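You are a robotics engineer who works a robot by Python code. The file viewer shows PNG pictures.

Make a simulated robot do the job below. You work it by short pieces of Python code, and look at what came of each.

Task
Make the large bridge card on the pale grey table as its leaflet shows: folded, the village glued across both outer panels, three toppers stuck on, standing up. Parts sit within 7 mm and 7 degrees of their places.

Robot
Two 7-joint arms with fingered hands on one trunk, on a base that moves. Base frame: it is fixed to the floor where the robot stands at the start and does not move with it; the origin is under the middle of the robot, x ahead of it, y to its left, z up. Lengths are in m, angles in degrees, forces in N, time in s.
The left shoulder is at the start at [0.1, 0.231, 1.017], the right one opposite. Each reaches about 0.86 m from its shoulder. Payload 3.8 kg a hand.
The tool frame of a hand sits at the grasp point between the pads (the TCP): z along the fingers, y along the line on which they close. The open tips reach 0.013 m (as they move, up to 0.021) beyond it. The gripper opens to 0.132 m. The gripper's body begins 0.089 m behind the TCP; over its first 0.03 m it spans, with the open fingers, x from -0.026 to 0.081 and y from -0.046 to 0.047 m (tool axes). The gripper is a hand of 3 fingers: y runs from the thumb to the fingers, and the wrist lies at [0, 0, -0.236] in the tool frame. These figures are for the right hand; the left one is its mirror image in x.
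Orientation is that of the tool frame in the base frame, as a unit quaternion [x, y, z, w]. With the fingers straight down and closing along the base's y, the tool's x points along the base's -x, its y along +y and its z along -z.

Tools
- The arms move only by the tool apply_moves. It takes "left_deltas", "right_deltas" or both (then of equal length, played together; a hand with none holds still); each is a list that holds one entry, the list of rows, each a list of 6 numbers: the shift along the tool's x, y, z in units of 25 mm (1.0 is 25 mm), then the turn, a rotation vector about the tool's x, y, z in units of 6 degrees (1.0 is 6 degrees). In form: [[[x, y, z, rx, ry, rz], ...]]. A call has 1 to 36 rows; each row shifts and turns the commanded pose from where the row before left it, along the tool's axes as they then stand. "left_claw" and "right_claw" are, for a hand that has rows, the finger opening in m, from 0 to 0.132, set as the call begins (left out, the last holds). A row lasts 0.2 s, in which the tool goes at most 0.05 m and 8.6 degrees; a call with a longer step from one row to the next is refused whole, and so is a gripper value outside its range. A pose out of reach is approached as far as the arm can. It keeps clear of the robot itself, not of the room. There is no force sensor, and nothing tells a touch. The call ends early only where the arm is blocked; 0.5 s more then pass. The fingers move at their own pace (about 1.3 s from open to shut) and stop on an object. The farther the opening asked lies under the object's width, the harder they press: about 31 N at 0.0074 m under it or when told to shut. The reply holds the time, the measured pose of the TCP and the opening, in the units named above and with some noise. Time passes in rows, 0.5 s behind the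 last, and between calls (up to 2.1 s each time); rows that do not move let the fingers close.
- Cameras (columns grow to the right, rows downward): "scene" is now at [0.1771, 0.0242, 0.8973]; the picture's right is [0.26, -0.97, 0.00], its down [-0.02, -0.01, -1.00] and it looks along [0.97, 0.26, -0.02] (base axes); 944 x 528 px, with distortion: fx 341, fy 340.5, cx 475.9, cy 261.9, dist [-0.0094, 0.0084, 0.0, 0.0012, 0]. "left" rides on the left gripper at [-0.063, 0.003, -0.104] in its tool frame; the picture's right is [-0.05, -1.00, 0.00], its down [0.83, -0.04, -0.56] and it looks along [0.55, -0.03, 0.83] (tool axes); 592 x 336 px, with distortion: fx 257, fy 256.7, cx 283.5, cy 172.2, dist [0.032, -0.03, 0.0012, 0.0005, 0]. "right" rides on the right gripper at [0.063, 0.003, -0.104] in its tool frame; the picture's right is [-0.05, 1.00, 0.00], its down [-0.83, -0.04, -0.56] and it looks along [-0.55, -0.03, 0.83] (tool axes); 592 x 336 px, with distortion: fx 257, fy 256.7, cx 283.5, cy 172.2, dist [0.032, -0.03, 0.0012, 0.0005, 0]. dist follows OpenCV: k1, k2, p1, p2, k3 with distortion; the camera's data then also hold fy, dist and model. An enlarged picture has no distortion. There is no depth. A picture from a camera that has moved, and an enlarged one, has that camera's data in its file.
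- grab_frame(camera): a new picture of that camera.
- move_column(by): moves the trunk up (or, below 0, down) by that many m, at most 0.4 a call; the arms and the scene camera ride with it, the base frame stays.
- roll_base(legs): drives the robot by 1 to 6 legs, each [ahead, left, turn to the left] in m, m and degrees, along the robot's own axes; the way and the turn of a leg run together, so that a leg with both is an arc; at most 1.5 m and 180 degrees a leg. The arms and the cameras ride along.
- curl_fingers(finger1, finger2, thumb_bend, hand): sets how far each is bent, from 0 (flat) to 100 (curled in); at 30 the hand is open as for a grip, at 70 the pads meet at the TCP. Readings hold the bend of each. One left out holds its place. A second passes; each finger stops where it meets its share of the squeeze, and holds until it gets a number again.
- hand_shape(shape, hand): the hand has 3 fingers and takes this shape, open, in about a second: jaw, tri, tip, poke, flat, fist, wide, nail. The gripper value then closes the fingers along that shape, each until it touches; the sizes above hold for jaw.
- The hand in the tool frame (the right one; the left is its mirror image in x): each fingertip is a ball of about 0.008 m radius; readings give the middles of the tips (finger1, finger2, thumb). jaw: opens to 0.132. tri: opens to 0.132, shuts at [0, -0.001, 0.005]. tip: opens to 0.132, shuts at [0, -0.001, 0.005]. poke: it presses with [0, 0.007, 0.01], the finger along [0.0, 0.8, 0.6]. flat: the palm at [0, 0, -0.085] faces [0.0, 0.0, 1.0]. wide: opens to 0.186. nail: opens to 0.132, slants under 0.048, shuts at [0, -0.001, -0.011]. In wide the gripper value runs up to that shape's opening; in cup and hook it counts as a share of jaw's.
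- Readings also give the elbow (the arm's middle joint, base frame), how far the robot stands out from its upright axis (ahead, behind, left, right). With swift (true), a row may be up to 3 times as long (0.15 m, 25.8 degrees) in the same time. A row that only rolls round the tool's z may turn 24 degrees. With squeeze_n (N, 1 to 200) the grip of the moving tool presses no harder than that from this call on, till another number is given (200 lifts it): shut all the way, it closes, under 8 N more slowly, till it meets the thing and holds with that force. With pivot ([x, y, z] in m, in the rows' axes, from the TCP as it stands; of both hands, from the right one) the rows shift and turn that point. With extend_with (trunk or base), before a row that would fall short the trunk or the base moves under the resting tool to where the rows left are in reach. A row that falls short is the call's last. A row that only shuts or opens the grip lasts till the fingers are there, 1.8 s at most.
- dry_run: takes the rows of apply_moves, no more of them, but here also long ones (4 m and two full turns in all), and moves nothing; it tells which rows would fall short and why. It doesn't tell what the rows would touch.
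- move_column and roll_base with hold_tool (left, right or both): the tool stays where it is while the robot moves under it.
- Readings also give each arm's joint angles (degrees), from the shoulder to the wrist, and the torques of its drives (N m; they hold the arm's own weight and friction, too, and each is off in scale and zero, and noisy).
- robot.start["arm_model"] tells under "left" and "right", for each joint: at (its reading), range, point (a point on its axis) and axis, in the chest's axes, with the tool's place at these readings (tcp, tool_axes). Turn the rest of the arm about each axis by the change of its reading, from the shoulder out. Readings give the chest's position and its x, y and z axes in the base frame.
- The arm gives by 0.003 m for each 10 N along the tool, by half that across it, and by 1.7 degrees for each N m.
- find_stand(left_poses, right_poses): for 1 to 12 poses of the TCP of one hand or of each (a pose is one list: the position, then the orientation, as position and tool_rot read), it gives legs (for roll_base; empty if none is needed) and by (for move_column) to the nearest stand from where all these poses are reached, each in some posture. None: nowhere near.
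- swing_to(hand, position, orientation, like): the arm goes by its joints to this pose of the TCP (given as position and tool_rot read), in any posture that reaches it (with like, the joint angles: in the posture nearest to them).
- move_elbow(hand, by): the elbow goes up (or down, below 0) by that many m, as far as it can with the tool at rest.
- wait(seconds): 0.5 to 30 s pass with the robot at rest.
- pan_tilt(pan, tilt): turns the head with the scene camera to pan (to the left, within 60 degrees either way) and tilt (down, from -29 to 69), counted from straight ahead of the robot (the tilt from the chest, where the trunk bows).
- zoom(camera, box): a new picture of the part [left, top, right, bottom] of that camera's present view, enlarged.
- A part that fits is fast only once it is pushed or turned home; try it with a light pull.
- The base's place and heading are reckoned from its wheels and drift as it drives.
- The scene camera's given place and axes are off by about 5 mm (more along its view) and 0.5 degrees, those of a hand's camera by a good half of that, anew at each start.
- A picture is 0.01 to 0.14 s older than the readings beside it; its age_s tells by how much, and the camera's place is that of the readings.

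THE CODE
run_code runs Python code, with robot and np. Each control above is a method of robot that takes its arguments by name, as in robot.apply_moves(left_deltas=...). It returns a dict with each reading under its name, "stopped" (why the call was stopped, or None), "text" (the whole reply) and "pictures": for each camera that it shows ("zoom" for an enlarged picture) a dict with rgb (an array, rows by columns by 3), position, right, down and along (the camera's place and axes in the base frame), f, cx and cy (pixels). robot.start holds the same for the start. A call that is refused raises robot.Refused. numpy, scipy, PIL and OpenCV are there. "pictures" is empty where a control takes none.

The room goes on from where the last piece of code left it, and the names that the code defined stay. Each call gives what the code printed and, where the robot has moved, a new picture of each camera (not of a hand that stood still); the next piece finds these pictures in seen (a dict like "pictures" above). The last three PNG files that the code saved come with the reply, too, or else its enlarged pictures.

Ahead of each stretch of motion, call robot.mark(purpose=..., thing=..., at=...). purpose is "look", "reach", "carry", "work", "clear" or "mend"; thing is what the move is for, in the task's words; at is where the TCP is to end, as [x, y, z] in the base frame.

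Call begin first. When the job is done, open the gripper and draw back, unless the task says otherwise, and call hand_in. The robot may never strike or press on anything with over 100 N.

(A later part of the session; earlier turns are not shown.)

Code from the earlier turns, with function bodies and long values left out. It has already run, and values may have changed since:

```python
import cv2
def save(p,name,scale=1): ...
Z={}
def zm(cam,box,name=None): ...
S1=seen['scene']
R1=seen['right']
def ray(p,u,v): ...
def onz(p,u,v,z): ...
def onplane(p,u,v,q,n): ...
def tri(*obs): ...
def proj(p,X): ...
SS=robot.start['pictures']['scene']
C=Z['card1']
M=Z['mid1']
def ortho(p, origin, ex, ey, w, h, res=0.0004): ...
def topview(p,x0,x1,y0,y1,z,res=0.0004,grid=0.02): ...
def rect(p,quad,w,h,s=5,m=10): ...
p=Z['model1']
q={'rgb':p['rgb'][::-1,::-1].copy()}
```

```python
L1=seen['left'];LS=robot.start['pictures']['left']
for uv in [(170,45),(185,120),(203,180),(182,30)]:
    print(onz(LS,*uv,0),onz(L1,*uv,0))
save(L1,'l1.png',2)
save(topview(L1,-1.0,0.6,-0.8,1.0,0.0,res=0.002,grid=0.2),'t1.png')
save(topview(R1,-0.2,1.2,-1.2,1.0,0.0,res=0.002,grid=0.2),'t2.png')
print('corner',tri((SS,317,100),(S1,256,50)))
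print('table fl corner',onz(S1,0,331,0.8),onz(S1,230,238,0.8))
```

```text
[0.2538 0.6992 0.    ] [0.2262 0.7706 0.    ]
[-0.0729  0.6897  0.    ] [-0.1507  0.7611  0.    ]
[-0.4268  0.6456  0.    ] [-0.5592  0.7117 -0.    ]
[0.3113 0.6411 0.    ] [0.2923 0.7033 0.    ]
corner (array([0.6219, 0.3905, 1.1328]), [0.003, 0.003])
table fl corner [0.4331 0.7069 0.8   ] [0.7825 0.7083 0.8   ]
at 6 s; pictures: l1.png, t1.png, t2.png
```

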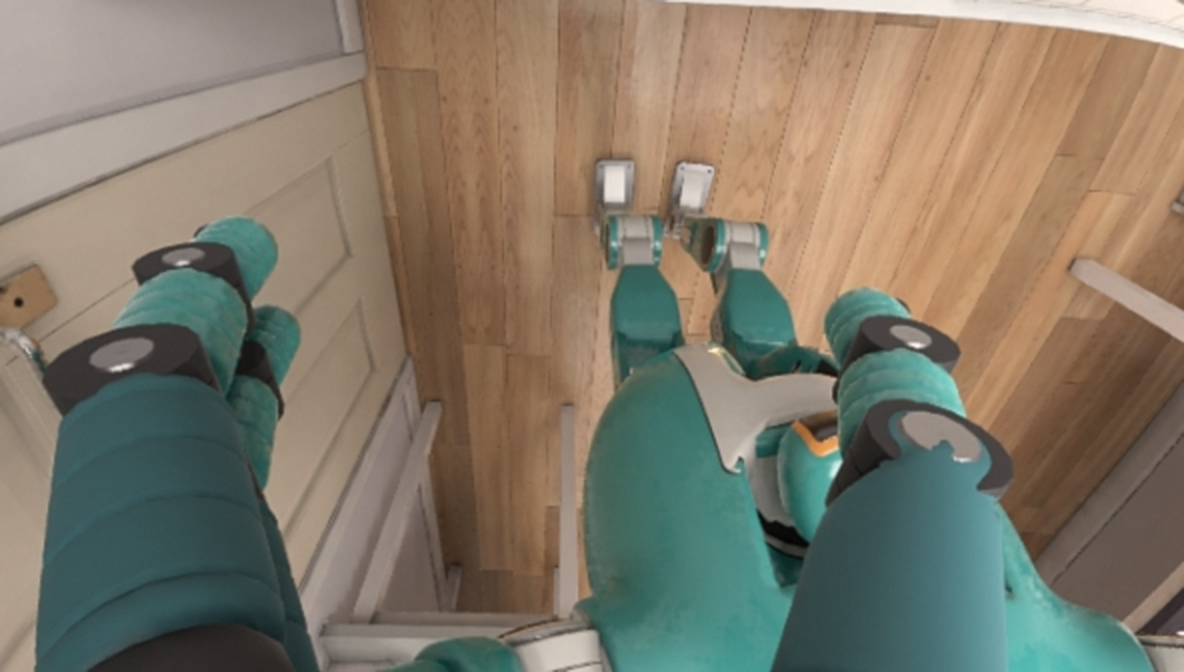

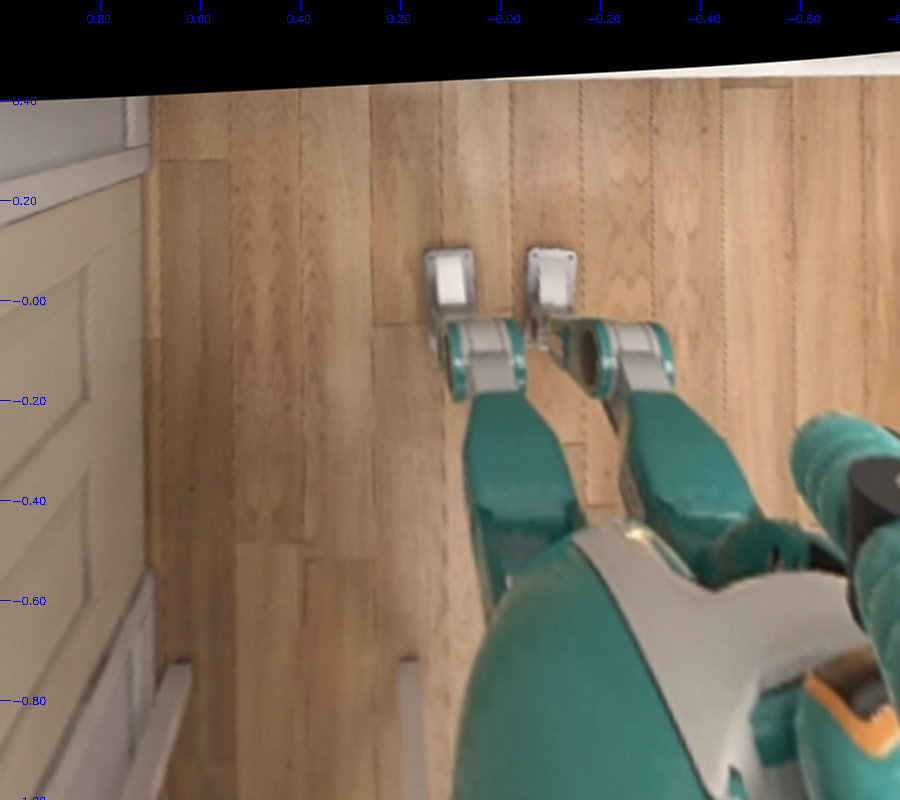

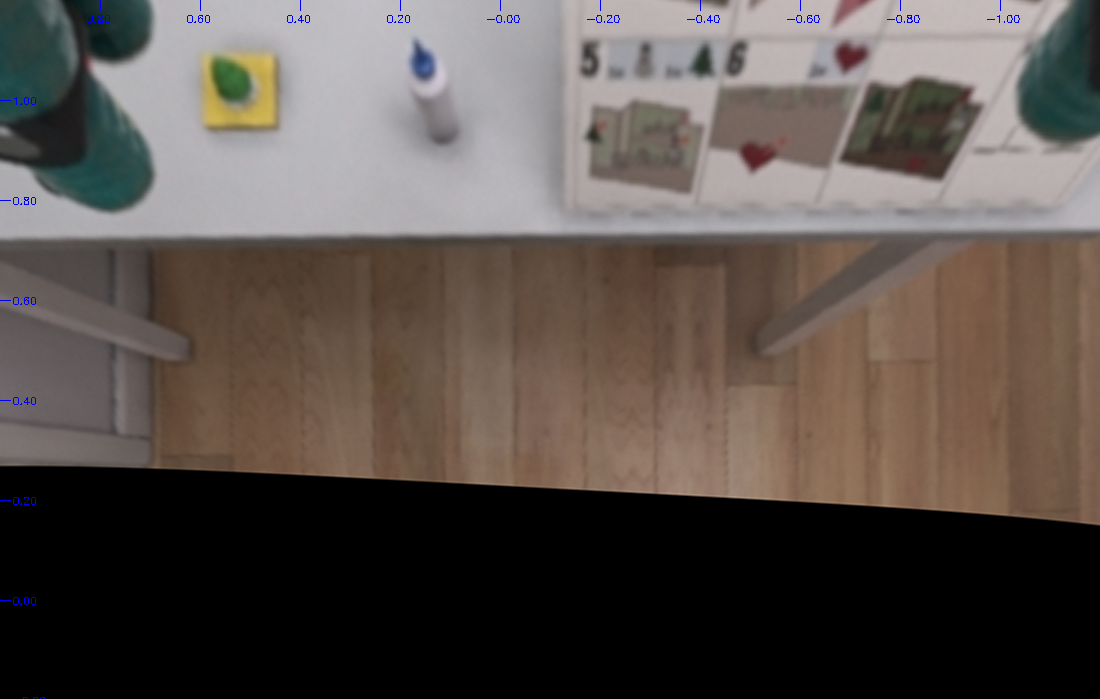

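```python
from scipy.spatial.transform import Rotation as Rot, Slerp
from scipy.optimize import least_squares
AM=robot.start['arm_model']
def fk_chest(h,q):
    m=AM[h];R=np.eye(3);t=np.zeros(3);pts=[]
    for i in range(7):
        a=np.array(m['axis'][i]);a=a/np.linalg.norm(a);p=np.array(m['point'][i])
        pts.append(R@p+t)
        Ri=Rot.from_rotvec(a*np.radians(q[i]-m['at'][i])).as_matrix()
        t=R@(p-Ri@p)+t;R=R@Ri
    return R@np.array(m['tcp'])+t,R@np.array(m['tool_axes']).T,np.array(pts)
def chest_of(r): return np.array(r['chest position']),np.array(r['chest axes']).T
def fk(h,q,ch):
    p,R,pts=fk_chest(h,q);c,Rc=ch
    return Rc@p+c,Rc@R,pts@Rc.T+c
print(fk('left',r0['left_joint angles'],chest_of(r0)) if 'r0' in globals() else '')
st=robot.grab_frame(camera='scene')
print(st.keys())
print(fk('left',robot.start['left_joint angles'],chest_of(robot.start)))
print(fk('right',[123.9, 56.6, -53.4, 101.9, 132.4, -115.3, -0.8],(np.array([-0.0148,0,1.1812]),np.array([[0.9911, 0.0, -0.1331], [0.0, 1.0, 0.0], [0.1331, 0.0, 0.9911]]).T)))
import inspect
print([a for a in dir(robot) if not a.startswith('_')])
```

```text
dict_keys(['stopped', 'text', 'taken', 'pictures'])
(array([0.3694, 0.2381, 1.073 ]), array([[-1.0001, -0.0006,  0.0014],
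       [-0.0005,  1.    , -0.0003],
       [-0.0014, -0.0003, -1.0001]]), array([[0.0721, 0.174 , 0.9915],
       [0.0996, 0.2316, 1.0177],
       [0.1418, 0.3096, 1.0564],
       [0.2558, 0.4741, 1.1646],
       [0.3041, 0.4093, 1.223 ],
       [0.3691, 0.2382, 1.3094],
       [0.3692, 0.2382, 1.2544]]))
(array([ 0.2871, -0.1035,  1.2953]), array([[-1.    ,  0.0009,  0.0003],
       [ 0.0009,  1.    ,  0.0001],
       [-0.0003,  0.    , -1.    ]]), array([[ 0.005 , -0.1739,  1.1785],
       [ 0.0258, -0.2335,  1.2064],
       [ 0.095 , -0.2799,  1.2556],
       [ 0.2613, -0.3637,  1.3864],
       [ 0.2843, -0.2865,  1.4452],
       [ 0.2871, -0.1035,  1.5316],
       [ 0.287 , -0.1035,  1.4767]]))
['Refused', 'start']
at 6 s; pictures: none, as the robot has not moved
```

```python
def unit(v): v=np.array(v,float);return v/np.linalg.norm(v)
def ori(z,y):
    z=unit(z);y=np.array(y,float);y=unit(y-(y@z)*z);return np.stack([np.cross(y,z),y,z],1)
def Rz(a): return Rot.from_euler('z',a,degrees=True).as_matrix()
def Ry(a): return Rot.from_euler('y',a,degrees=True).as_matrix()
def Rx(a): return Rot.from_euler('x',a,degrees=True).as_matrix()
def quat(R): return [float(x) for x in Rot.from_matrix(R).as_quat()]
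def ik(h,p,R,ch,q0,w=0.002):
    rg=np.array(AM[h]['range']);q0=np.clip(np.array(q0,float),rg[:,0]+0.5,rg[:,1]-0.5)
    def f(q):
        pp,RR,_=fk(h,q,ch)
        return np.r_[(pp-p)*10,Rot.from_matrix(RR@R.T).as_rotvec(),w*np.radians(q-q0)]
    s=least_squares(f,q0,bounds=(rg[:,0],rg[:,1]),x_scale=50,max_nfev=60)
    return s.x,np.linalg.norm(s.fun[:6])
def ik_all(h,p,R,ch,n=24,seed=0):
    rng=np.random.default_rng(seed);rg=np.array(AM[h]['range']);out=[]
    for i in range(n):
        q,e=ik(h,np.array(p,float),R,ch,rng.uniform(rg[:,0],rg[:,1]))
        if e<0.01: out.append((q,fk(h,q,ch)[2][3],np.min(np.minimum(q-rg[:,0],rg[:,1]-q))))
    return sorted(out,key=lambda o:o[1][2])
CH_HI=(np.array([-0.0131,-0.0019,1.1812]),Ry(7.65));CH_LO=(np.array([0.0569,-0.0018,1.0023]),Ry(32.5))
def stand(x,y,a,c=CH_HI): return (Rz(a)@c[0]+[x,y,0],Rz(a)@c[1])
HZ=ori([1,0,0],[0,0,1])
ch=stand(0.03,0.13,20)
for name,h,p,R in [('L pinchL','left',[0.41,0.47,0.80],HZ),('L pinchR','left',[0.41,0.26,0.80],Rz(-15)@HZ),('R hold','right',[0.47,0.365,0.805],ori([0,0,-1],[1,0,0])),('R hold2','right',[0.47,0.365,0.805],ori([0,0,-1],[-1,0,0]))]:
    print(name)
    for q,e,m in ik_all(h,p,R,ch,14): print('  ',q.round(0),e.round(2),round(m))
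```

```text
L pinchL
   [  -6.    3.    0.   98.  108.  -22. -105.] [-0.1   0.36  0.86] 26
   [ -6.   3.   0.  98. -72.  22.  75.] [-0.1   0.36  0.86] 26
   [  -1.   28.  -24.   98. -133.  -13.  156.] [-0.11  0.49  0.89] 16
   [   1.   32.  -29.   98. -119.  -17.  145.] [-0.11  0.51  0.9 ] 27
   [ 26.  53. -71.  99. -82. -51. 134.] [-0.02  0.61  0.98] 38
   [  69.   44. -133.   99.  125.   91.  -30.] [0.16 0.6  1.07] 14
L pinchR
   [ -11.   -3.  -20.  100.  101.  -20. -111.] [-0.11  0.3   0.87] 20
   [-12.  -4. -20. 100. -80.  21.  70.] [-0.11  0.3   0.87] 19
   [   2.   19.  -43.  100. -117.  -12.  127.] [-0.09  0.44  0.87] 42
   [   6.   24.  -49.  101. -104.  -18.  119.] [-0.07  0.47  0.87] 43
   [ -16.  -23.   -3.   99.   83.  -42. -109.] [-0.08  0.21  0.89] 0
   [ 28.  35. -77. 101. -81. -46. 116.] [0.02 0.55 0.92] 43
   [  66.   27. -126.  101.  124.   87.  -47.] [0.2  0.52 1.02] 21
R hold
   [ 72.   2. -50.  54.  51. -93.  76.] [0.37 0.08 1.05] 22
   [ 74.   4. -56.  54.  57. -90.  78.] [0.38 0.08 1.06] 25
   [ 75.   4. -57.  54.  58. -90.  78.] [0.38 0.08 1.06] 25
   [ 76.   6. -61.  54.  62. -88.  79.] [0.39 0.08 1.07] 27
   [  76.    6.  -61.   54. -118.   88. -101.] [0.39 0.08 1.07] 27
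   [  82.    8.  -74.   54. -105.   81.  -98.] [0.4  0.08 1.1 ] 31
   [ 95.   9. -99.  54. -79.  67. -97.] [0.41 0.1  1.15] 32
   [  98.    8. -105.   54.  -72.   63.  -99.] [0.4  0.1  1.17] 31
   [ 107.    4. -123.   54.  130.  -54.   76.] [0.39 0.13 1.2 ] 24
R hold2
   [  63.  -11.  -20.   53. -164.  102.   61.] [0.32 0.11 1.01] 0
   [  76.    5.  -60.   54. -119.   88.   79.] [0.39 0.08 1.07] 27
   [  76.    5.  -60.   54.   61.  -88. -101.] [0.39 0.08 1.07] 27
   [  77.    6.  -62.   54. -117.   87.   80.] [0.39 0.08 1.07] 28
   [  84.    9.  -76.   54. -102.   79.   82.] [0.4  0.08 1.1 ] 32
   [  96.    9. -101.   54.  -77.   65.   82.] [0.4  0.1  1.16] 32
   [ 115.   -5. -147.   54.  -14.   46.   60.] [0.35 0.16 1.23] 0
at 6 s; pictures: none, as the robot has not moved
```

```python
ST={}
def upd(r):
    global ST
    if 'left_position' in r: ST=r
    return r
ST=dict(left_position=[0.3704,0.2381,1.2519],left_tool_rot=[0,1,0.001,0],right_position=[0.2871,-0.1028,1.2958],right_tool_rot=[0,1,0.001,-0.001])
def meas(h): return np.array(ST[h+'_position']),Rot.from_quat(ST[h+'_tool_rot']).as_matrix()
def torows(p0,R0,poses):
    rows=[]
    for p,R in poses:
        rows.append([float(x) for x in np.r_[R0.T@(p-p0)/0.025,np.degrees(Rot.from_matrix(R0.T@R).as_rotvec())/6]])
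        p0,R0=p,R
    return rows
def dry(h,poses,virt=None,start=None):
    p0,R0=start or meas(h)
    if virt is not None:
        x,y,a=virt;bx,by,ba=ST.get('robot x, y, heading',[0,0,0])
        T=Rz(ba)@Rz(-a)
        poses=[(T@(np.array(p)-[x,y,0])+[bx,by,0],T@R) for p,R in poses]
    r=robot.dry_run(**{h+'_deltas':[torows(p0,R0,[(np.array(p,float),R) for p,R in poses])]})
    return r['text']
DN=ori([0,0,-1],[0,1,0])
for v in [(0.03,0.15,20),(0.0,0.13,20)]:
    print(v)
    print(dry('left',[([0.40,0.50,0.95],Ry(45)@HZ),([0.36,0.47,0.80],HZ),([0.41,0.47,0.80],HZ),([0.41,0.42,0.84],HZ),([0.35,0.42,0.84],HZ),([0.35,0.28,0.80],Rz(-15)@HZ),([0.41,0.26,0.80],Rz(-15)@HZ),([0.41,0.31,0.84],Rz(-15)@HZ)],v))
```

```text
(0.03, 0.15, 20)
left hand would fall short: row 2, 3, 4, 5, 6, 7, 8 (row 2: joint 5, 7 at its end (1 is at the shoulder); short by 0.062 m and 18.0 degrees; another posture of the arm reaches the last pose; with extend_with the robot looks for a place from which the rows are in reach)
left fingertips at the last pose, as now bent (base frame): [[0.408, 0.007, 0.915], [0.422, 0.026, 0.915], [0.414, 0.017, 0.766]]
(0.0, 0.13, 20)
left hand would fall short: row 2, 3, 4, 5, 6, 7, 8 (row 2: joint 5, 7 at its end (1 is at the shoulder); short by 0.044 m and 13.0 degrees; another posture of the arm reaches the last pose; with extend_with the robot looks for a place from which the rows are in reach)
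left fingertips at the last pose, as now bent (base frame): [[0.443, 0.015, 0.915], [0.457, 0.035, 0.915], [0.449, 0.025, 0.766]]
at 6 s; pictures: scene
```

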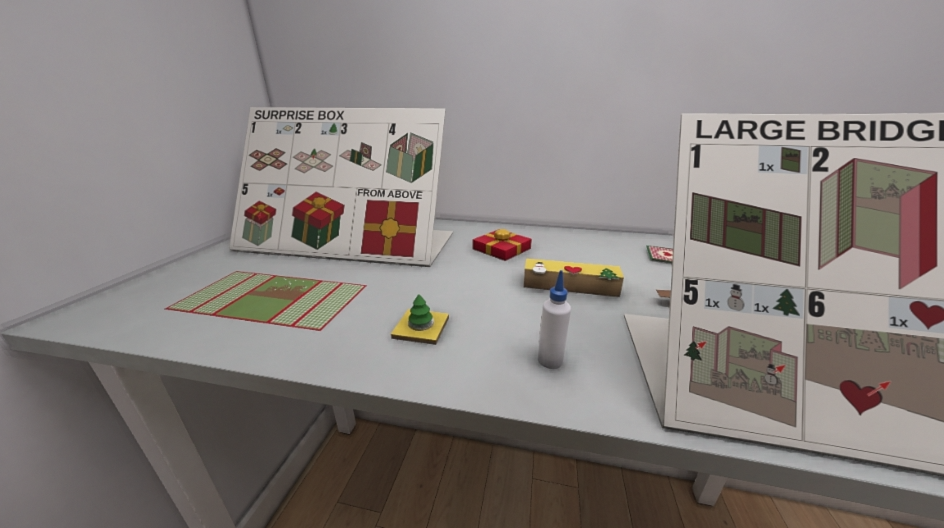

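```python
def fstand(L=None,Rr=None,virt=None):
    def cv(poses):
        out=[]
        for p,R in poses:
            p=np.array(p,float)
            if virt is not None:
                x,y,a=virt;bx,by,ba=ST.get('robot x, y, heading',[0,0,0]);T=Rz(ba)@Rz(-a)
                p,R=T@(p-[x,y,0])+[bx,by,0],T@R
            out.append([float(v) for v in p]+quat(R))
        return out
    kw={}
    if L: kw['left_poses']=cv(L)
    if Rr: kw['right_poses']=cv(Rr)
    return robot.find_stand(**kw)['text']
Lp=[([0.36,0.47,0.80],HZ),([0.41,0.47,0.80],HZ),([0.41,0.42,0.84],HZ),([0.36,0.42,0.84],HZ),([0.36,0.27,0.80],Rz(-15)@HZ),([0.41,0.26,0.80],Rz(-15)@HZ),([0.41,0.31,0.84],Rz(-15)@HZ)]
HD=ori([0,0,-1],[1,0,0])
tilt=lambda az,t: Rz(az)@Ry(-t)@Rz(-az)
Rp=[([0.47,0.365,0.805],HD),([0.585,0.426,0.805],tilt(50,22)@HD)]
for v in [(0.03,0.15,20),(0.0,0.15,20),(0.06,0.17,20),(0.03,0.2,12)]:
    print(v,'|',fstand(L=Lp,virt=v),'|',fstand(Rr=Rp,virt=v))
```

```text
(0.03, 0.15, 20) | legs: []
by: 0.0 | legs: [[0.0, 0.075, 0.0]]
by: -0.1
(0.0, 0.15, 20) | legs: []
by: 0.0 | legs: [[0.075, 0.0, 0.0]]
by: -0.1
(0.06, 0.17, 20) | legs: []
by: 0.0 | legs: []
by: -0.1
(0.03, 0.2, 12) | legs: []
by: 0.0 | legs: [[0.0, 0.075, 0.0]]
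by: -0.1
at 6 s; pictures: scene
```

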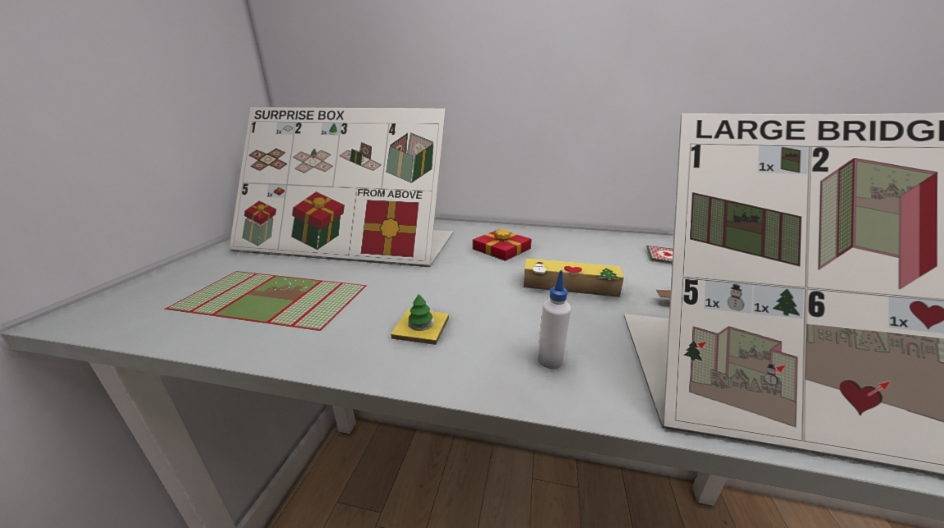

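```python
for v in [(0.09,0.17,20),(0.09,0.19,22),(0.11,0.2,22),(0.08,0.22,20),(0.08,0.2,28)]:
    for t in (15,25):
        Rp=[([0.47,0.365,0.805],HD),([0.585,0.426,0.805],tilt(50,t)@HD)]
        print(v,t,'|',fstand(L=Lp,virt=v).replace('\n',' '),'|',fstand(Rr=Rp,virt=v).replace('\n',' '), len(ik_all('right',*Rp[1],stand(*v),4)))
```

```text
(0.09, 0.17, 20) 15 | legs: [] by: 0.0 | legs: [] by: -0.1 2
(0.09, 0.17, 20) 25 | legs: [] by: 0.0 | legs: [] by: -0.1 2
(0.09, 0.19, 22) 15 | legs: [] by: 0.0 | legs: [] by: -0.1 2
(0.09, 0.19, 22) 25 | legs: [] by: 0.0 | legs: [] by: -0.1 2
(0.11, 0.2, 22) 15 | legs: [] by: 0.0 | legs: [] by: -0.1 2
(0.11, 0.2, 22) 25 | legs: [] by: 0.0 | legs: [] by: 0.0 2
(0.08, 0.22, 20) 15 | legs: [] by: 0.0 | legs: [] by: -0.1 2
(0.08, 0.22, 20) 25 | legs: [] by: 0.0 | legs: [] by: -0.1 2
(0.08, 0.2, 28) 15 | legs: [] by: 0.0 | legs: [] by: -0.1 2
(0.08, 0.2, 28) 25 | legs: [] by: 0.0 | legs: [] by: 0.0 3
at 6 s; pictures: scene
```

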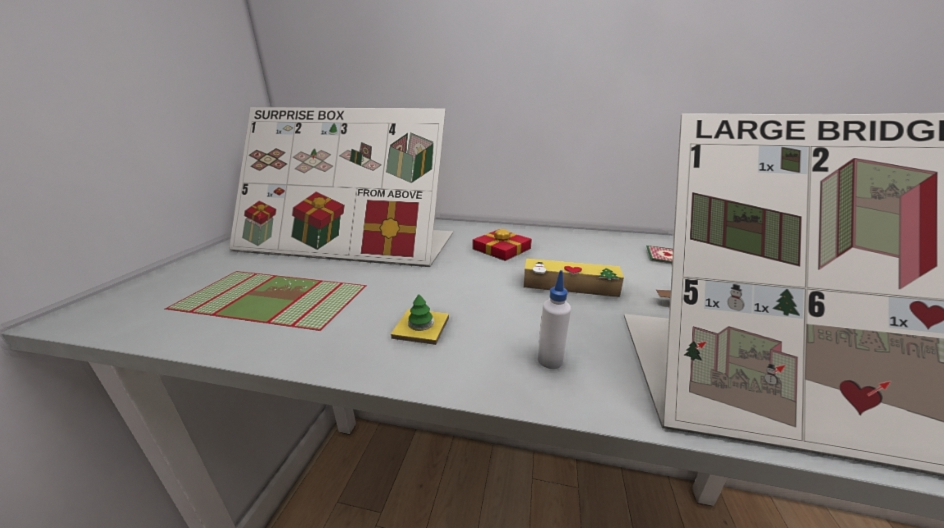

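```python
CH_MID=(np.array([0.018,-0.002,1.121]),Ry(19))
V=(0.07,0.18,22);ch=stand(*V,CH_MID)
for name,p,R in [('ready',[0.35,0.28,0.83],Rz(-15)@HZ),('pinchR',[0.41,0.26,0.80],Rz(-15)@HZ),('pinchL',[0.41,0.47,0.80],HZ)]:
    print(name)
    for q,e,m in ik_all('left',p,R,ch,24,seed=1): print('  ',q.round(0),e.round(2),round(m))
```

```text
ready
   [ -3.  30. -52. 131. -78. -20.  78.] [-0.12  0.51  0.84] 13
   [ -7.  26. -48. 130. -76. -14.  73.] [-0.14  0.49  0.84] 14
   [  8.  37. -62. 131. 101.  34. -97.] [-0.08  0.56  0.84] 13
   [-11.  22. -44. 130. -68.  -8.  62.] [-0.15  0.46  0.84] 14
   [-16.  16. -39. 130.  19.  -3. -27.] [-0.17  0.42  0.85] 14
   [-16.  15. -39. 130.  30.  -3. -39.] [-0.17  0.41  0.85] 14
   [ 27.  43. -81. 131. -77. -54.  90.] [0.01 0.62 0.86] 13
   [ 28.  43. -82. 131. -77. -55.  90.] [0.01 0.62 0.86] 13
   [ -24.    3.  -31.  129. -102.   18.   87.] [-0.18  0.34  0.86] 15
   [-26.   1. -30. 129.  78. -20. -95.] [-0.17  0.32  0.87] 15
   [ 38.  43. -93. 131. 105.  65. -87.] [0.06 0.63 0.87] 13
   [ 39.  43. -93. 131. -75. -66.  93.] [0.06 0.63 0.87] 13
   [  51.   41. -106.  131.  -72.  -78.   97.] [0.13 0.63 0.89] 13
   [ -34.  -16.  -23.  129.   78.  -40. -103.] [-0.15  0.23  0.9 ] 7
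   [  62.   37. -116.  131.  -69.  -90.  101.] [0.18 0.62 0.91] 13
pinchR
   [  3.  19. -48. 118. -75. -15.  74.] [-0.08  0.47  0.81] 26
   [ -0.  15. -45. 118. -71. -10.  67.] [-0.09  0.45  0.81] 26
   [ 10.  24. -55. 119. -77. -25.  81.] [-0.05  0.51  0.81] 25
   [ -5.  10. -40. 118. -29.  -3.  21.] [-0.1   0.41  0.81] 26
   [ 14.  27. -59. 119. 103.  30. -96.] [-0.03  0.53  0.81] 25
   [ -6.   9. -39. 118.   0.  -3.  -9.] [-0.11  0.4   0.81] 26
   [-16.  -6. -29. 118.  76. -19. -95.] [-0.12  0.31  0.84] 17
   [ 33.  35. -78. 119. -73. -52.  93.] [0.06 0.59 0.84] 25
   [ 35.  35. -81. 119. 108.  54. -86.] [0.07 0.59 0.84] 25
   [ 42.  36. -88. 119. -71. -61.  96.] [0.1  0.6  0.86] 25
   [ 43.  36. -89. 119. -70. -63.  97.] [0.11 0.6  0.86] 25
   [ 47.  36. -93. 119. -69. -66.  98.] [0.12 0.61 0.87] 25
   [ -23.  -20.  -22.  117.   76.  -35. -104.] [-0.1   0.24  0.87] 3
   [  55.   35. -102.  119.  -66.  -75.  102.] [0.16 0.61 0.89] 25
pinchL
   [ -7.  17. -16. 121.  68.  -2. -59.] [-0.12  0.46  0.82] 23
   [ -6.  19. -17. 121.  11.  -1.  -1.] [-0.12  0.46  0.83] 23
   [ -9. -19.   8. 121.  79. -40. -90.] [-0.06  0.28  0.83] 4
   [ -4.  26. -22. 121. -83.  -8.  97.] [-0.12  0.5   0.83] 23
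   [ -9. -23.  11. 121.  77. -45. -92.] [-0.04  0.26  0.83] 0
   [ -3.  29. -24. 121. -84. -11.  99.] [-0.12  0.52  0.84] 23
   [ -2.  30. -25. 121. -84. -13. 100.] [-0.12  0.53  0.84] 23
   [  7.  45. -40. 122.  99.  31. -74.] [-0.08  0.61  0.87] 22
   [ 12.  50. -47. 122. 101.  39. -72.] [-0.06  0.63  0.88] 22
   [ 31.  60. -72. 122. -75. -58. 114.] [0.01 0.69 0.93] 22
   [ 40.  61. -83. 123. -73. -66. 117.] [0.04 0.7  0.95] 21
   [ 43.  61. -86. 123. -72. -68. 117.] [0.05 0.7  0.95] 21
   [  56.   61. -102.  123.  -69.  -78.  121.] [0.1  0.7  0.97] 21
   [  58.   60. -105.  123.  112.   80.  -58.] [0.11 0.7  0.98] 21
   [  65.   58. -113.  122.  -66.  -85.  124.] [0.14 0.7  0.99] 22
at 6 s; pictures: none, as the robot has not moved
```

```python
def brief(r,hands=('left','right')):
    upd(r)
    print('t',r['time'],'stopped',r['stopped'],'base',r['robot x, y, heading'])
    for h in hands:
        print(' ',h,r[h+'_position'],r[h+'_tool_rot'],'open',r[h+'_opening'],'bend',r[h+'_bend'],'\n    q',r[h+'_joint angles'],'elbow',r[h+'_elbow'],'\n    tips',r[h+'_fingertips'],'tq',r[h+'_joint torques'])
robot.mark(purpose='reach',thing='large bridge card',at=[0.33,0.29,0.84])
r=robot.move_column(by=-0.06);brief(r)
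print(r['chest position'],r['chest axes'])
chn=chest_of(r)
V=(0.07,0.155,22)
def tovirt(p,R,virt):
    x,y,a=virt;bx,by,ba=ST['robot x, y, heading'];T=Rz(ba)@Rz(-a)
    return T@(np.array(p,float)-[x,y,0])+[bx,by,0],T@R
pr,Rr_=tovirt([0.35,0.28,0.83],Rz(-15)@HZ,V)
q,e=ik('left',pr,Rr_,chn,[5,30,-56,128,-78,-28,80]);print(pr,q,e)
q0=np.array(r['left_joint angles'])
for t in np.linspace(0,1,9):
    p,R,pts=fk('left',q0+(q-q0)*t,chn);print(p.round(2),'elbow',pts[3].round(2),'wrist',pts[5].round(2))
qready=q
```

```text
t 7.1 stopped None base [-0.0017, 0.0019, -0.3]
  left [0.3688, 0.2373, 1.1927] [0.0, 1.0, 0.0, 0.002] open 0.1319 bend [30.0, 30.0, 30.0] 
    q [134.0, 82.4, -64.5, 107.2, -52.5, 115.4, -24.2] elbow [0.2416, 0.4654, 1.2867] 
    tips [[-0.0115, 0.0742, 0.0052], [0.011, 0.0742, 0.0056], [0.0004, -0.0746, 0.0037]] tq [9.55, -1.45, 3.8, -2.25, -0.12, -0.1, 0.03]
  right [0.2849, -0.1033, 1.2368] [0.001, 1.0, 0.001, -0.002] open 0.1317 bend [30.0, 30.0, 30.0] 
    q [139.8, 59.7, -51.5, 107.0, 138.2, -115.4, 7.8] elbow [0.3036, -0.3633, 1.3234] 
    tips [[0.0116, 0.074, 0.0049], [-0.0115, 0.075, 0.0048], [-0.0005, -0.0751, 0.0033]] tq [8.46, 2.63, 2.9, -3.21, 0.0, 0.1, -0.04]
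[0.0254, 0.0004, 1.1203] [[0.9329, 0.0, -0.3602], [0.0, 1.0, 0.0], [0.3602, 0.0, 0.9329]]
[0.3048 0.0113 0.83  ] [  2.7108  37.1685 -53.7708 132.4665 -81.166  -25.4707  85.3161] 2.253693127590669e-06
[0.37 0.24 1.19] elbow [0.24 0.47 1.28] wrist [0.37 0.24 1.43]
[0.4  0.17 1.09] elbow [0.28 0.46 1.24] wrist [0.43 0.21 1.32]
[0.4 0.1 1. ] elbow [0.31 0.45 1.17] wrist [0.45 0.19 1.21]
[0.38 0.04 0.92] elbow [0.31 0.45 1.09] wrist [0.44 0.18 1.1 ]
[ 0.34 -0.01  0.87] elbow [0.29 0.45 1.01] wrist [0.4  0.18 1.  ]
[ 0.31 -0.05  0.85] elbow [0.24 0.45 0.94] wrist [0.34 0.17 0.92]
[ 0.3  -0.06  0.85] elbow [0.16 0.45 0.89] wrist [0.27 0.17 0.86]
[ 0.3  -0.04  0.85] elbow [0.07 0.44 0.85] wrist [0.19 0.16 0.84]
[0.3  0.01 0.83] elbow [-0.02  0.42  0.85] wrist [0.12 0.15 0.83]
at 7 s; pictures: scene, right, left
```

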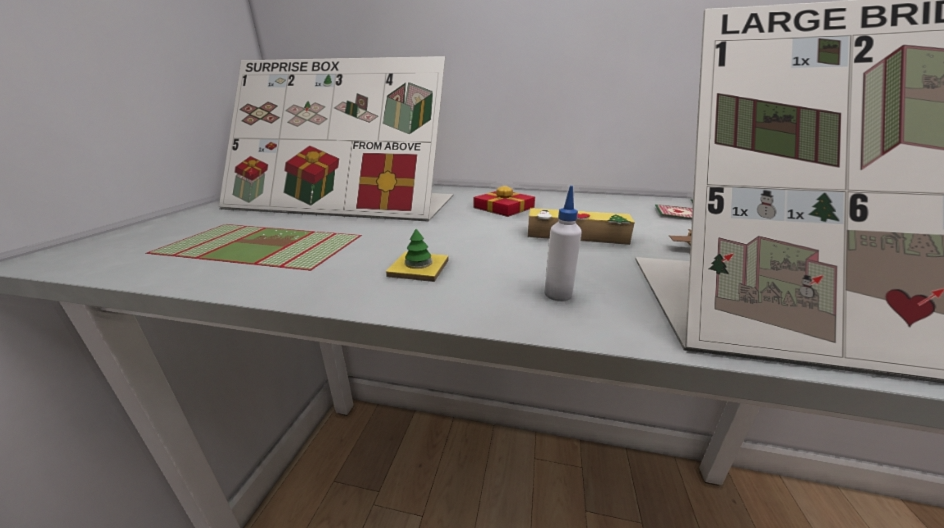

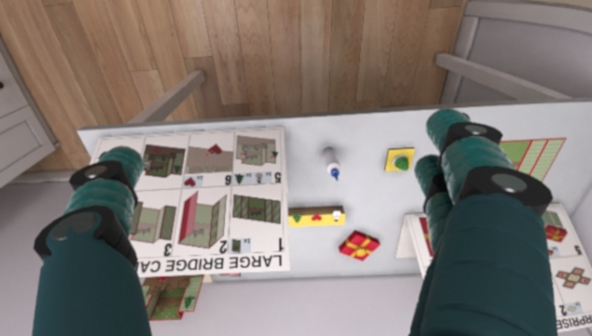

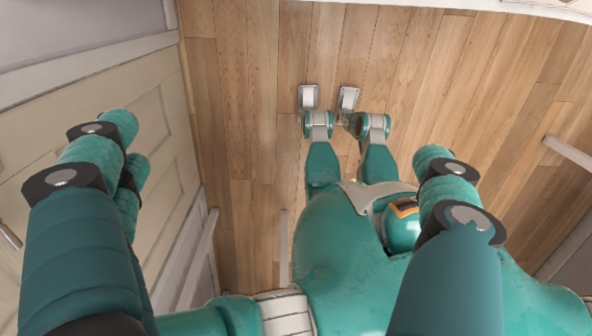

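```python
r=robot.swing_to(hand='left',position=[float(x) for x in pr],orientation=quat(Rr_),like=[float(x) for x in qready]);brief(r,['left'])
print(r['stands out'])
```

```text
t 12.3 stopped None base [-0.0017, 0.0019, -0.3]
  left [0.3051, 0.0105, 0.8302] [0.632, 0.314, 0.315, 0.634] open 0.1319 bend [30.0, 30.0, 30.0] 
    q [-0.1, 35.1, -51.2, 131.9, -82.8, -22.1, 85.7] elbow [-0.0384, 0.4093, 0.8516] 
    tips [[-0.0115, 0.0742, 0.0052], [0.011, 0.0742, 0.0056], [0.0004, -0.0746, 0.0037]] tq [-0.31, 1.88, -0.23, 6.64, -0.3, 0.17, 0.11]
[0.371, 0.28, 0.485, 0.435]
at 12 s; pictures: scene, left
```

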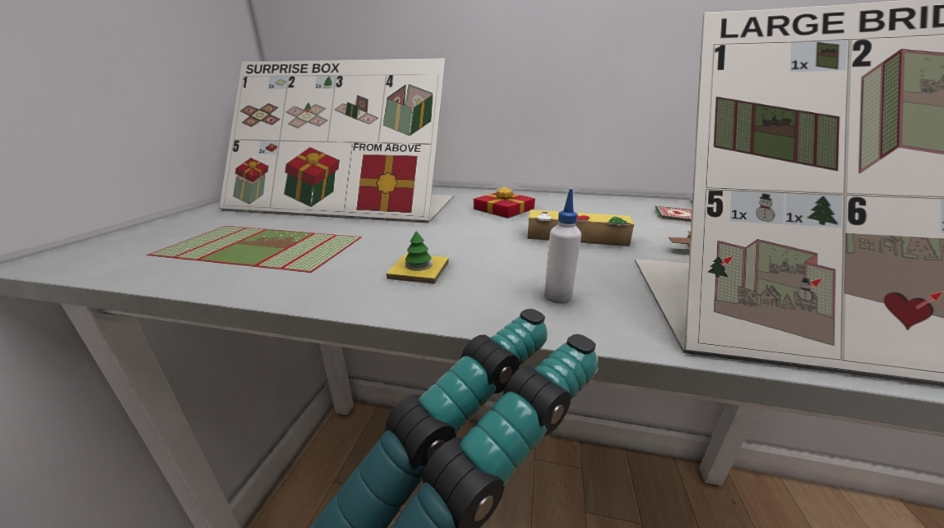

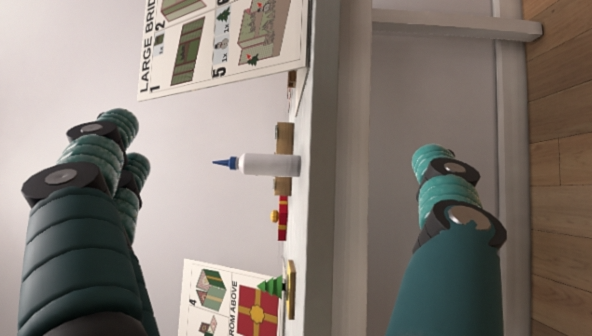

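```python
L2=seen['left'];S2=seen['scene'];R2=seen['right'] if 'right' in seen else None
p=zm('left',[240,60,340,200]);Z['side1']=p;save(np.rot90(p['rgb'],-1).copy(),'side1.png',1.5)
zm('scene',[510,190,700,270],'top2')
def drive_to(x,y,a):
    bx,by,ba=ST['robot x, y, heading'];d=a-ba
    v=Rz(-(ba+d/2))@np.array([x-bx,y-by,0]);s=np.sinc(np.radians(d)/2/np.pi)
    return robot.roll_base(legs=[[float(v[0]/s),float(v[1]/s),float(d)]])
r=drive_to(*V);brief(r)
print(r['stands out'])
```

```text
t 14.5 stopped None base [0.0685, 0.1506, 22.0]
  left [0.3461, 0.2762, 0.8294] [0.561, 0.429, 0.43, 0.562] open 0.1319 bend [30.0, 30.0, 30.0] 
    q [-0.1, 35.2, -51.3, 131.9, -82.7, -22.1, 85.6] elbow [-0.1175, 0.5181, 0.849] 
    tips [[-0.0115, 0.0742, 0.0052], [0.011, 0.0742, 0.0056], [0.0004, -0.0746, 0.0037]] tq [-1.01, 1.18, -0.11, 6.25, -0.39, 0.07, 0.13]
  right [0.3731, 0.1634, 1.235] [-0.19, 0.982, 0.002, 0.0] open 0.1317 bend [30.0, 30.0, 30.0] 
    q [139.4, 59.8, -51.5, 107.3, 137.8, -115.1, 7.6] elbow [0.4881, -0.0747, 1.3268] 
    tips [[0.0116, 0.074, 0.0049], [-0.0115, 0.075, 0.0048], [-0.0005, -0.0751, 0.0033]] tq [8.52, 2.21, 3.06, -3.37, 0.1, -0.02, -0.02]
[0.371, 0.28, 0.486, 0.435]
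at 15 s; pictures: scene, right, left, side1.png, top2.png
```

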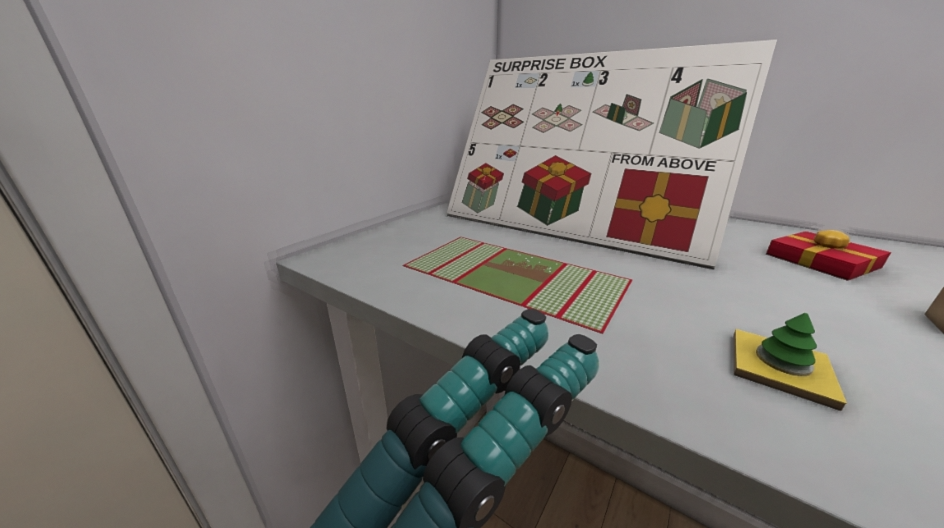

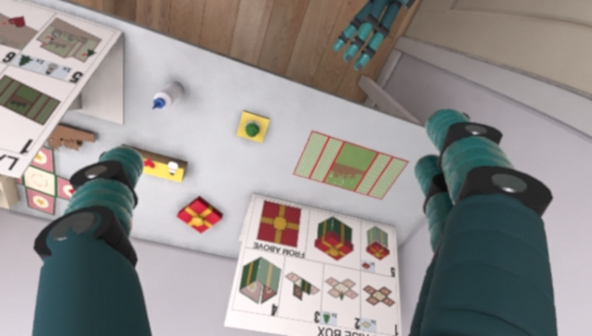

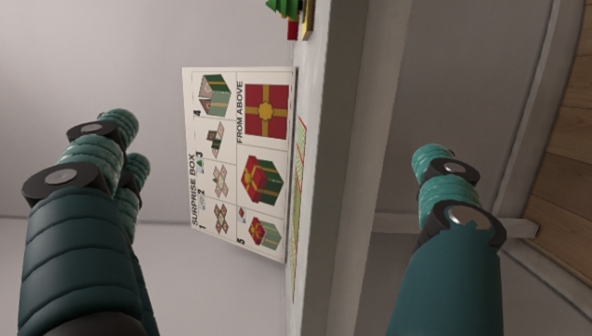

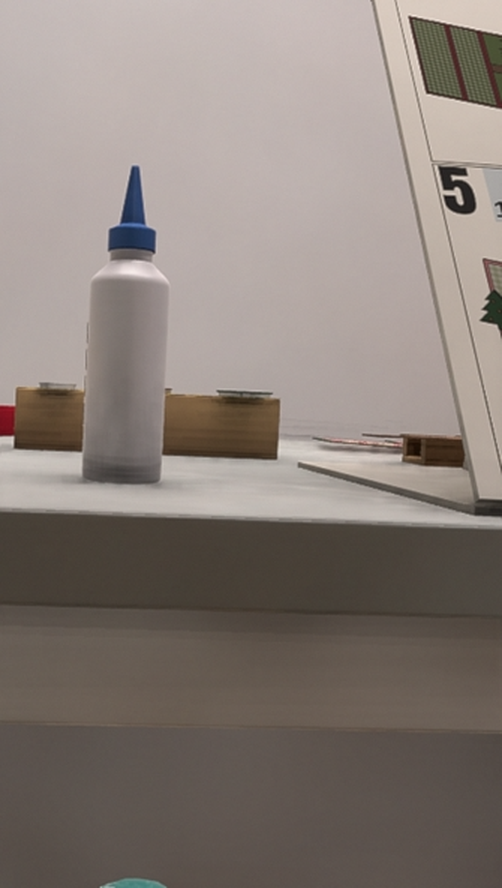

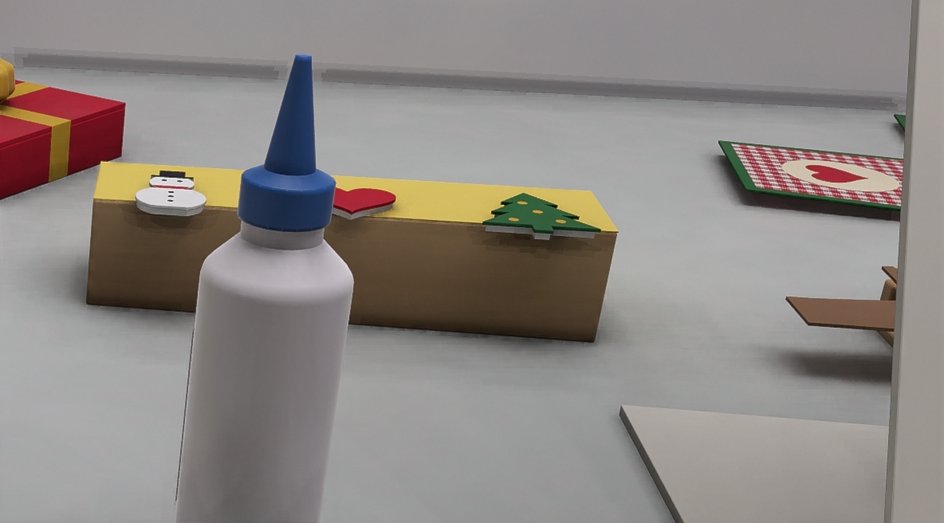

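```python
S3=seen['scene'];R3=seen['right'];L3=seen['left']
p=zm('right',[10,90,130,190]);Z['vil_r']=p;save(p['rgb'][::-1,::-1].copy(),'vil_r.png',1.5)
p=zm('right',[280,110,420,210]);Z['card_r3']=p
p=zm('scene',[390,220,650,345]);Z['card_s3']=p
robot.mark(purpose='look',thing='village and glue',at=[0.373,0.163,1.235])
r=robot.pan_tilt(pan=-58,tilt=8);upd(r)
```

```text
at 16 s; pictures: scene, vil_r.png
```

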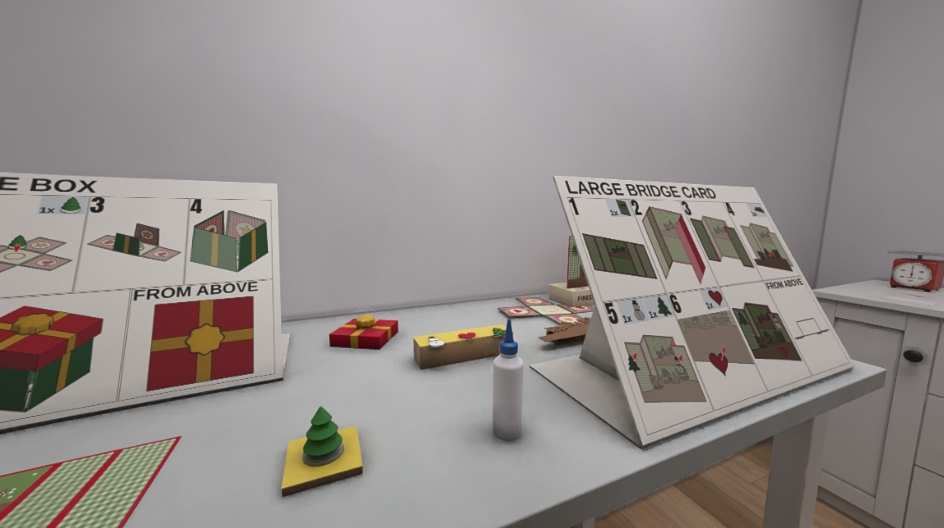

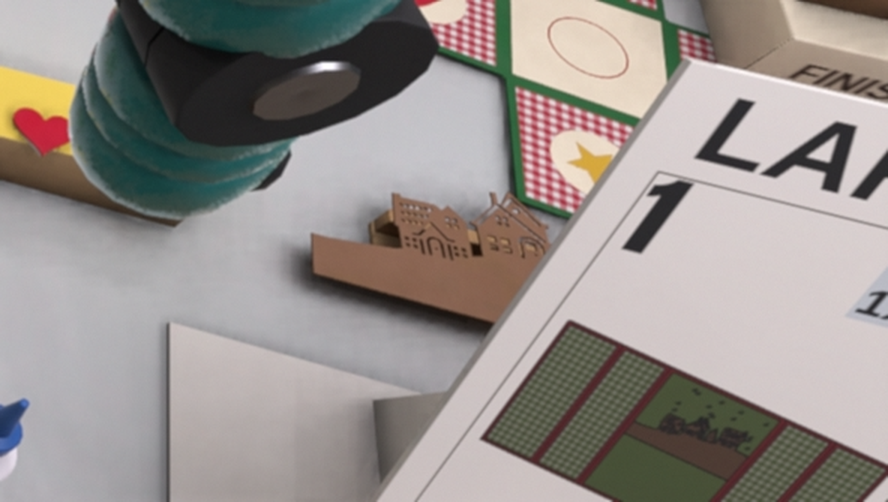

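```python
S4=seen['scene']
zm('scene',[520,295,620,360],'vil_s')
zm('scene',[450,310,570,445],'glue_s')
zm('scene',[405,315,515,372],'top_s')
```

```text
at 16 s; pictures: vil_s.png, glue_s.png, top_s.png
```

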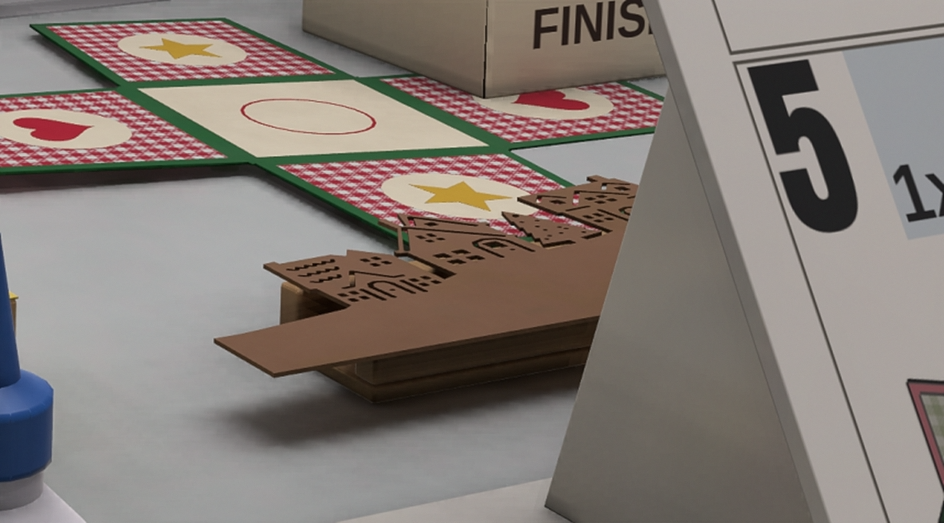

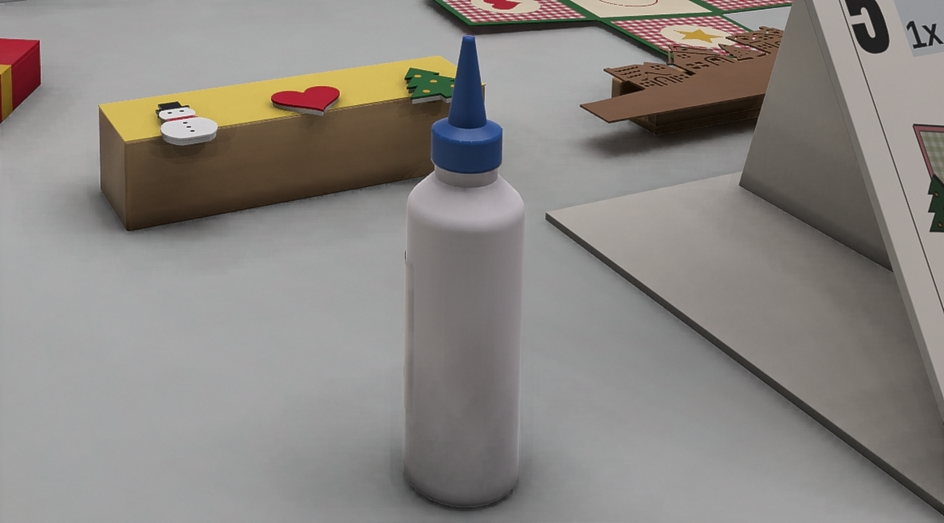

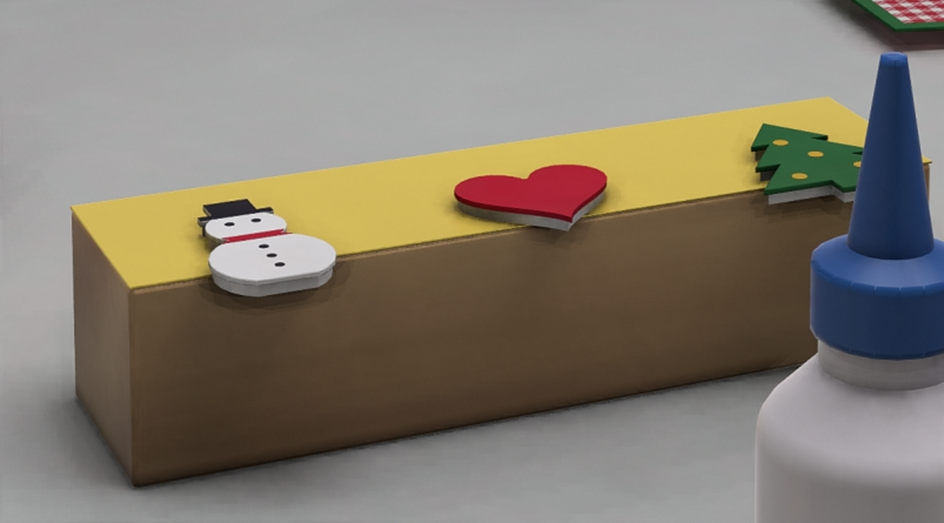

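```python
p=Z['vil_r'];H_,W_=p['rgb'].shape[:2]
fl=lambda u,v,s=1.5:(W_-1-u/s,H_-1-v/s)
print('vil bl',tri((Z['vil_s'],275,376),(Z['vil_r'],*fl(313,273))),tri((Z['vil_s'],275,376),(Z['top2'],808,325)))
print('vil tl',tri((Z['vil_s'],215,340),(Z['vil_r'],*fl(311,234))),tri((Z['vil_s'],215,340),(Z['top2'],787,297)))
save(topview(Z['card_s3'],0.48,0.68,0.26,0.6,0.8005),'t1.png')
save(topview(Z['card_r3'],0.48,0.68,0.26,0.6,0.8005),'t2.png')
save(topview(Z['vil_s'],0.62,0.82,-0.36,-0.12,0.815,res=0.0003),'t3.png')
for uv in [(276,262),(400,322),(640,436),(800,510)]: print('edge',onz(S3,*uv,0.8))
for uv in [(200,50),(300,82),(420,125)]: print('edge r',onz(R3,*uv,0.8))
```

```text
vil bl (array([ 0.6969, -0.1754,  0.8078]), [0.0033, 0.0033]) (array([ 0.6665, -0.1491,  0.8211]), [0.0015, 0.0015])
vil tl (array([ 0.7176, -0.175 ,  0.8085]), [0.0036, 0.0036]) (array([ 0.6868, -0.1492,  0.8215]), [0.0013, 0.0013])
edge [0.4307 0.6894 0.8   ]
edge [0.4257 0.455  0.8   ]
edge [0.4222 0.2411 0.8   ]
edge [0.4226 0.1657 0.8   ]
edge r [0.4431 0.019  0.8   ]
edge r [0.4361 0.2218 0.8   ]
edge r [0.4371 0.5111 0.8   ]
at 16 s; pictures: t1.png, t2.png, t3.png
```

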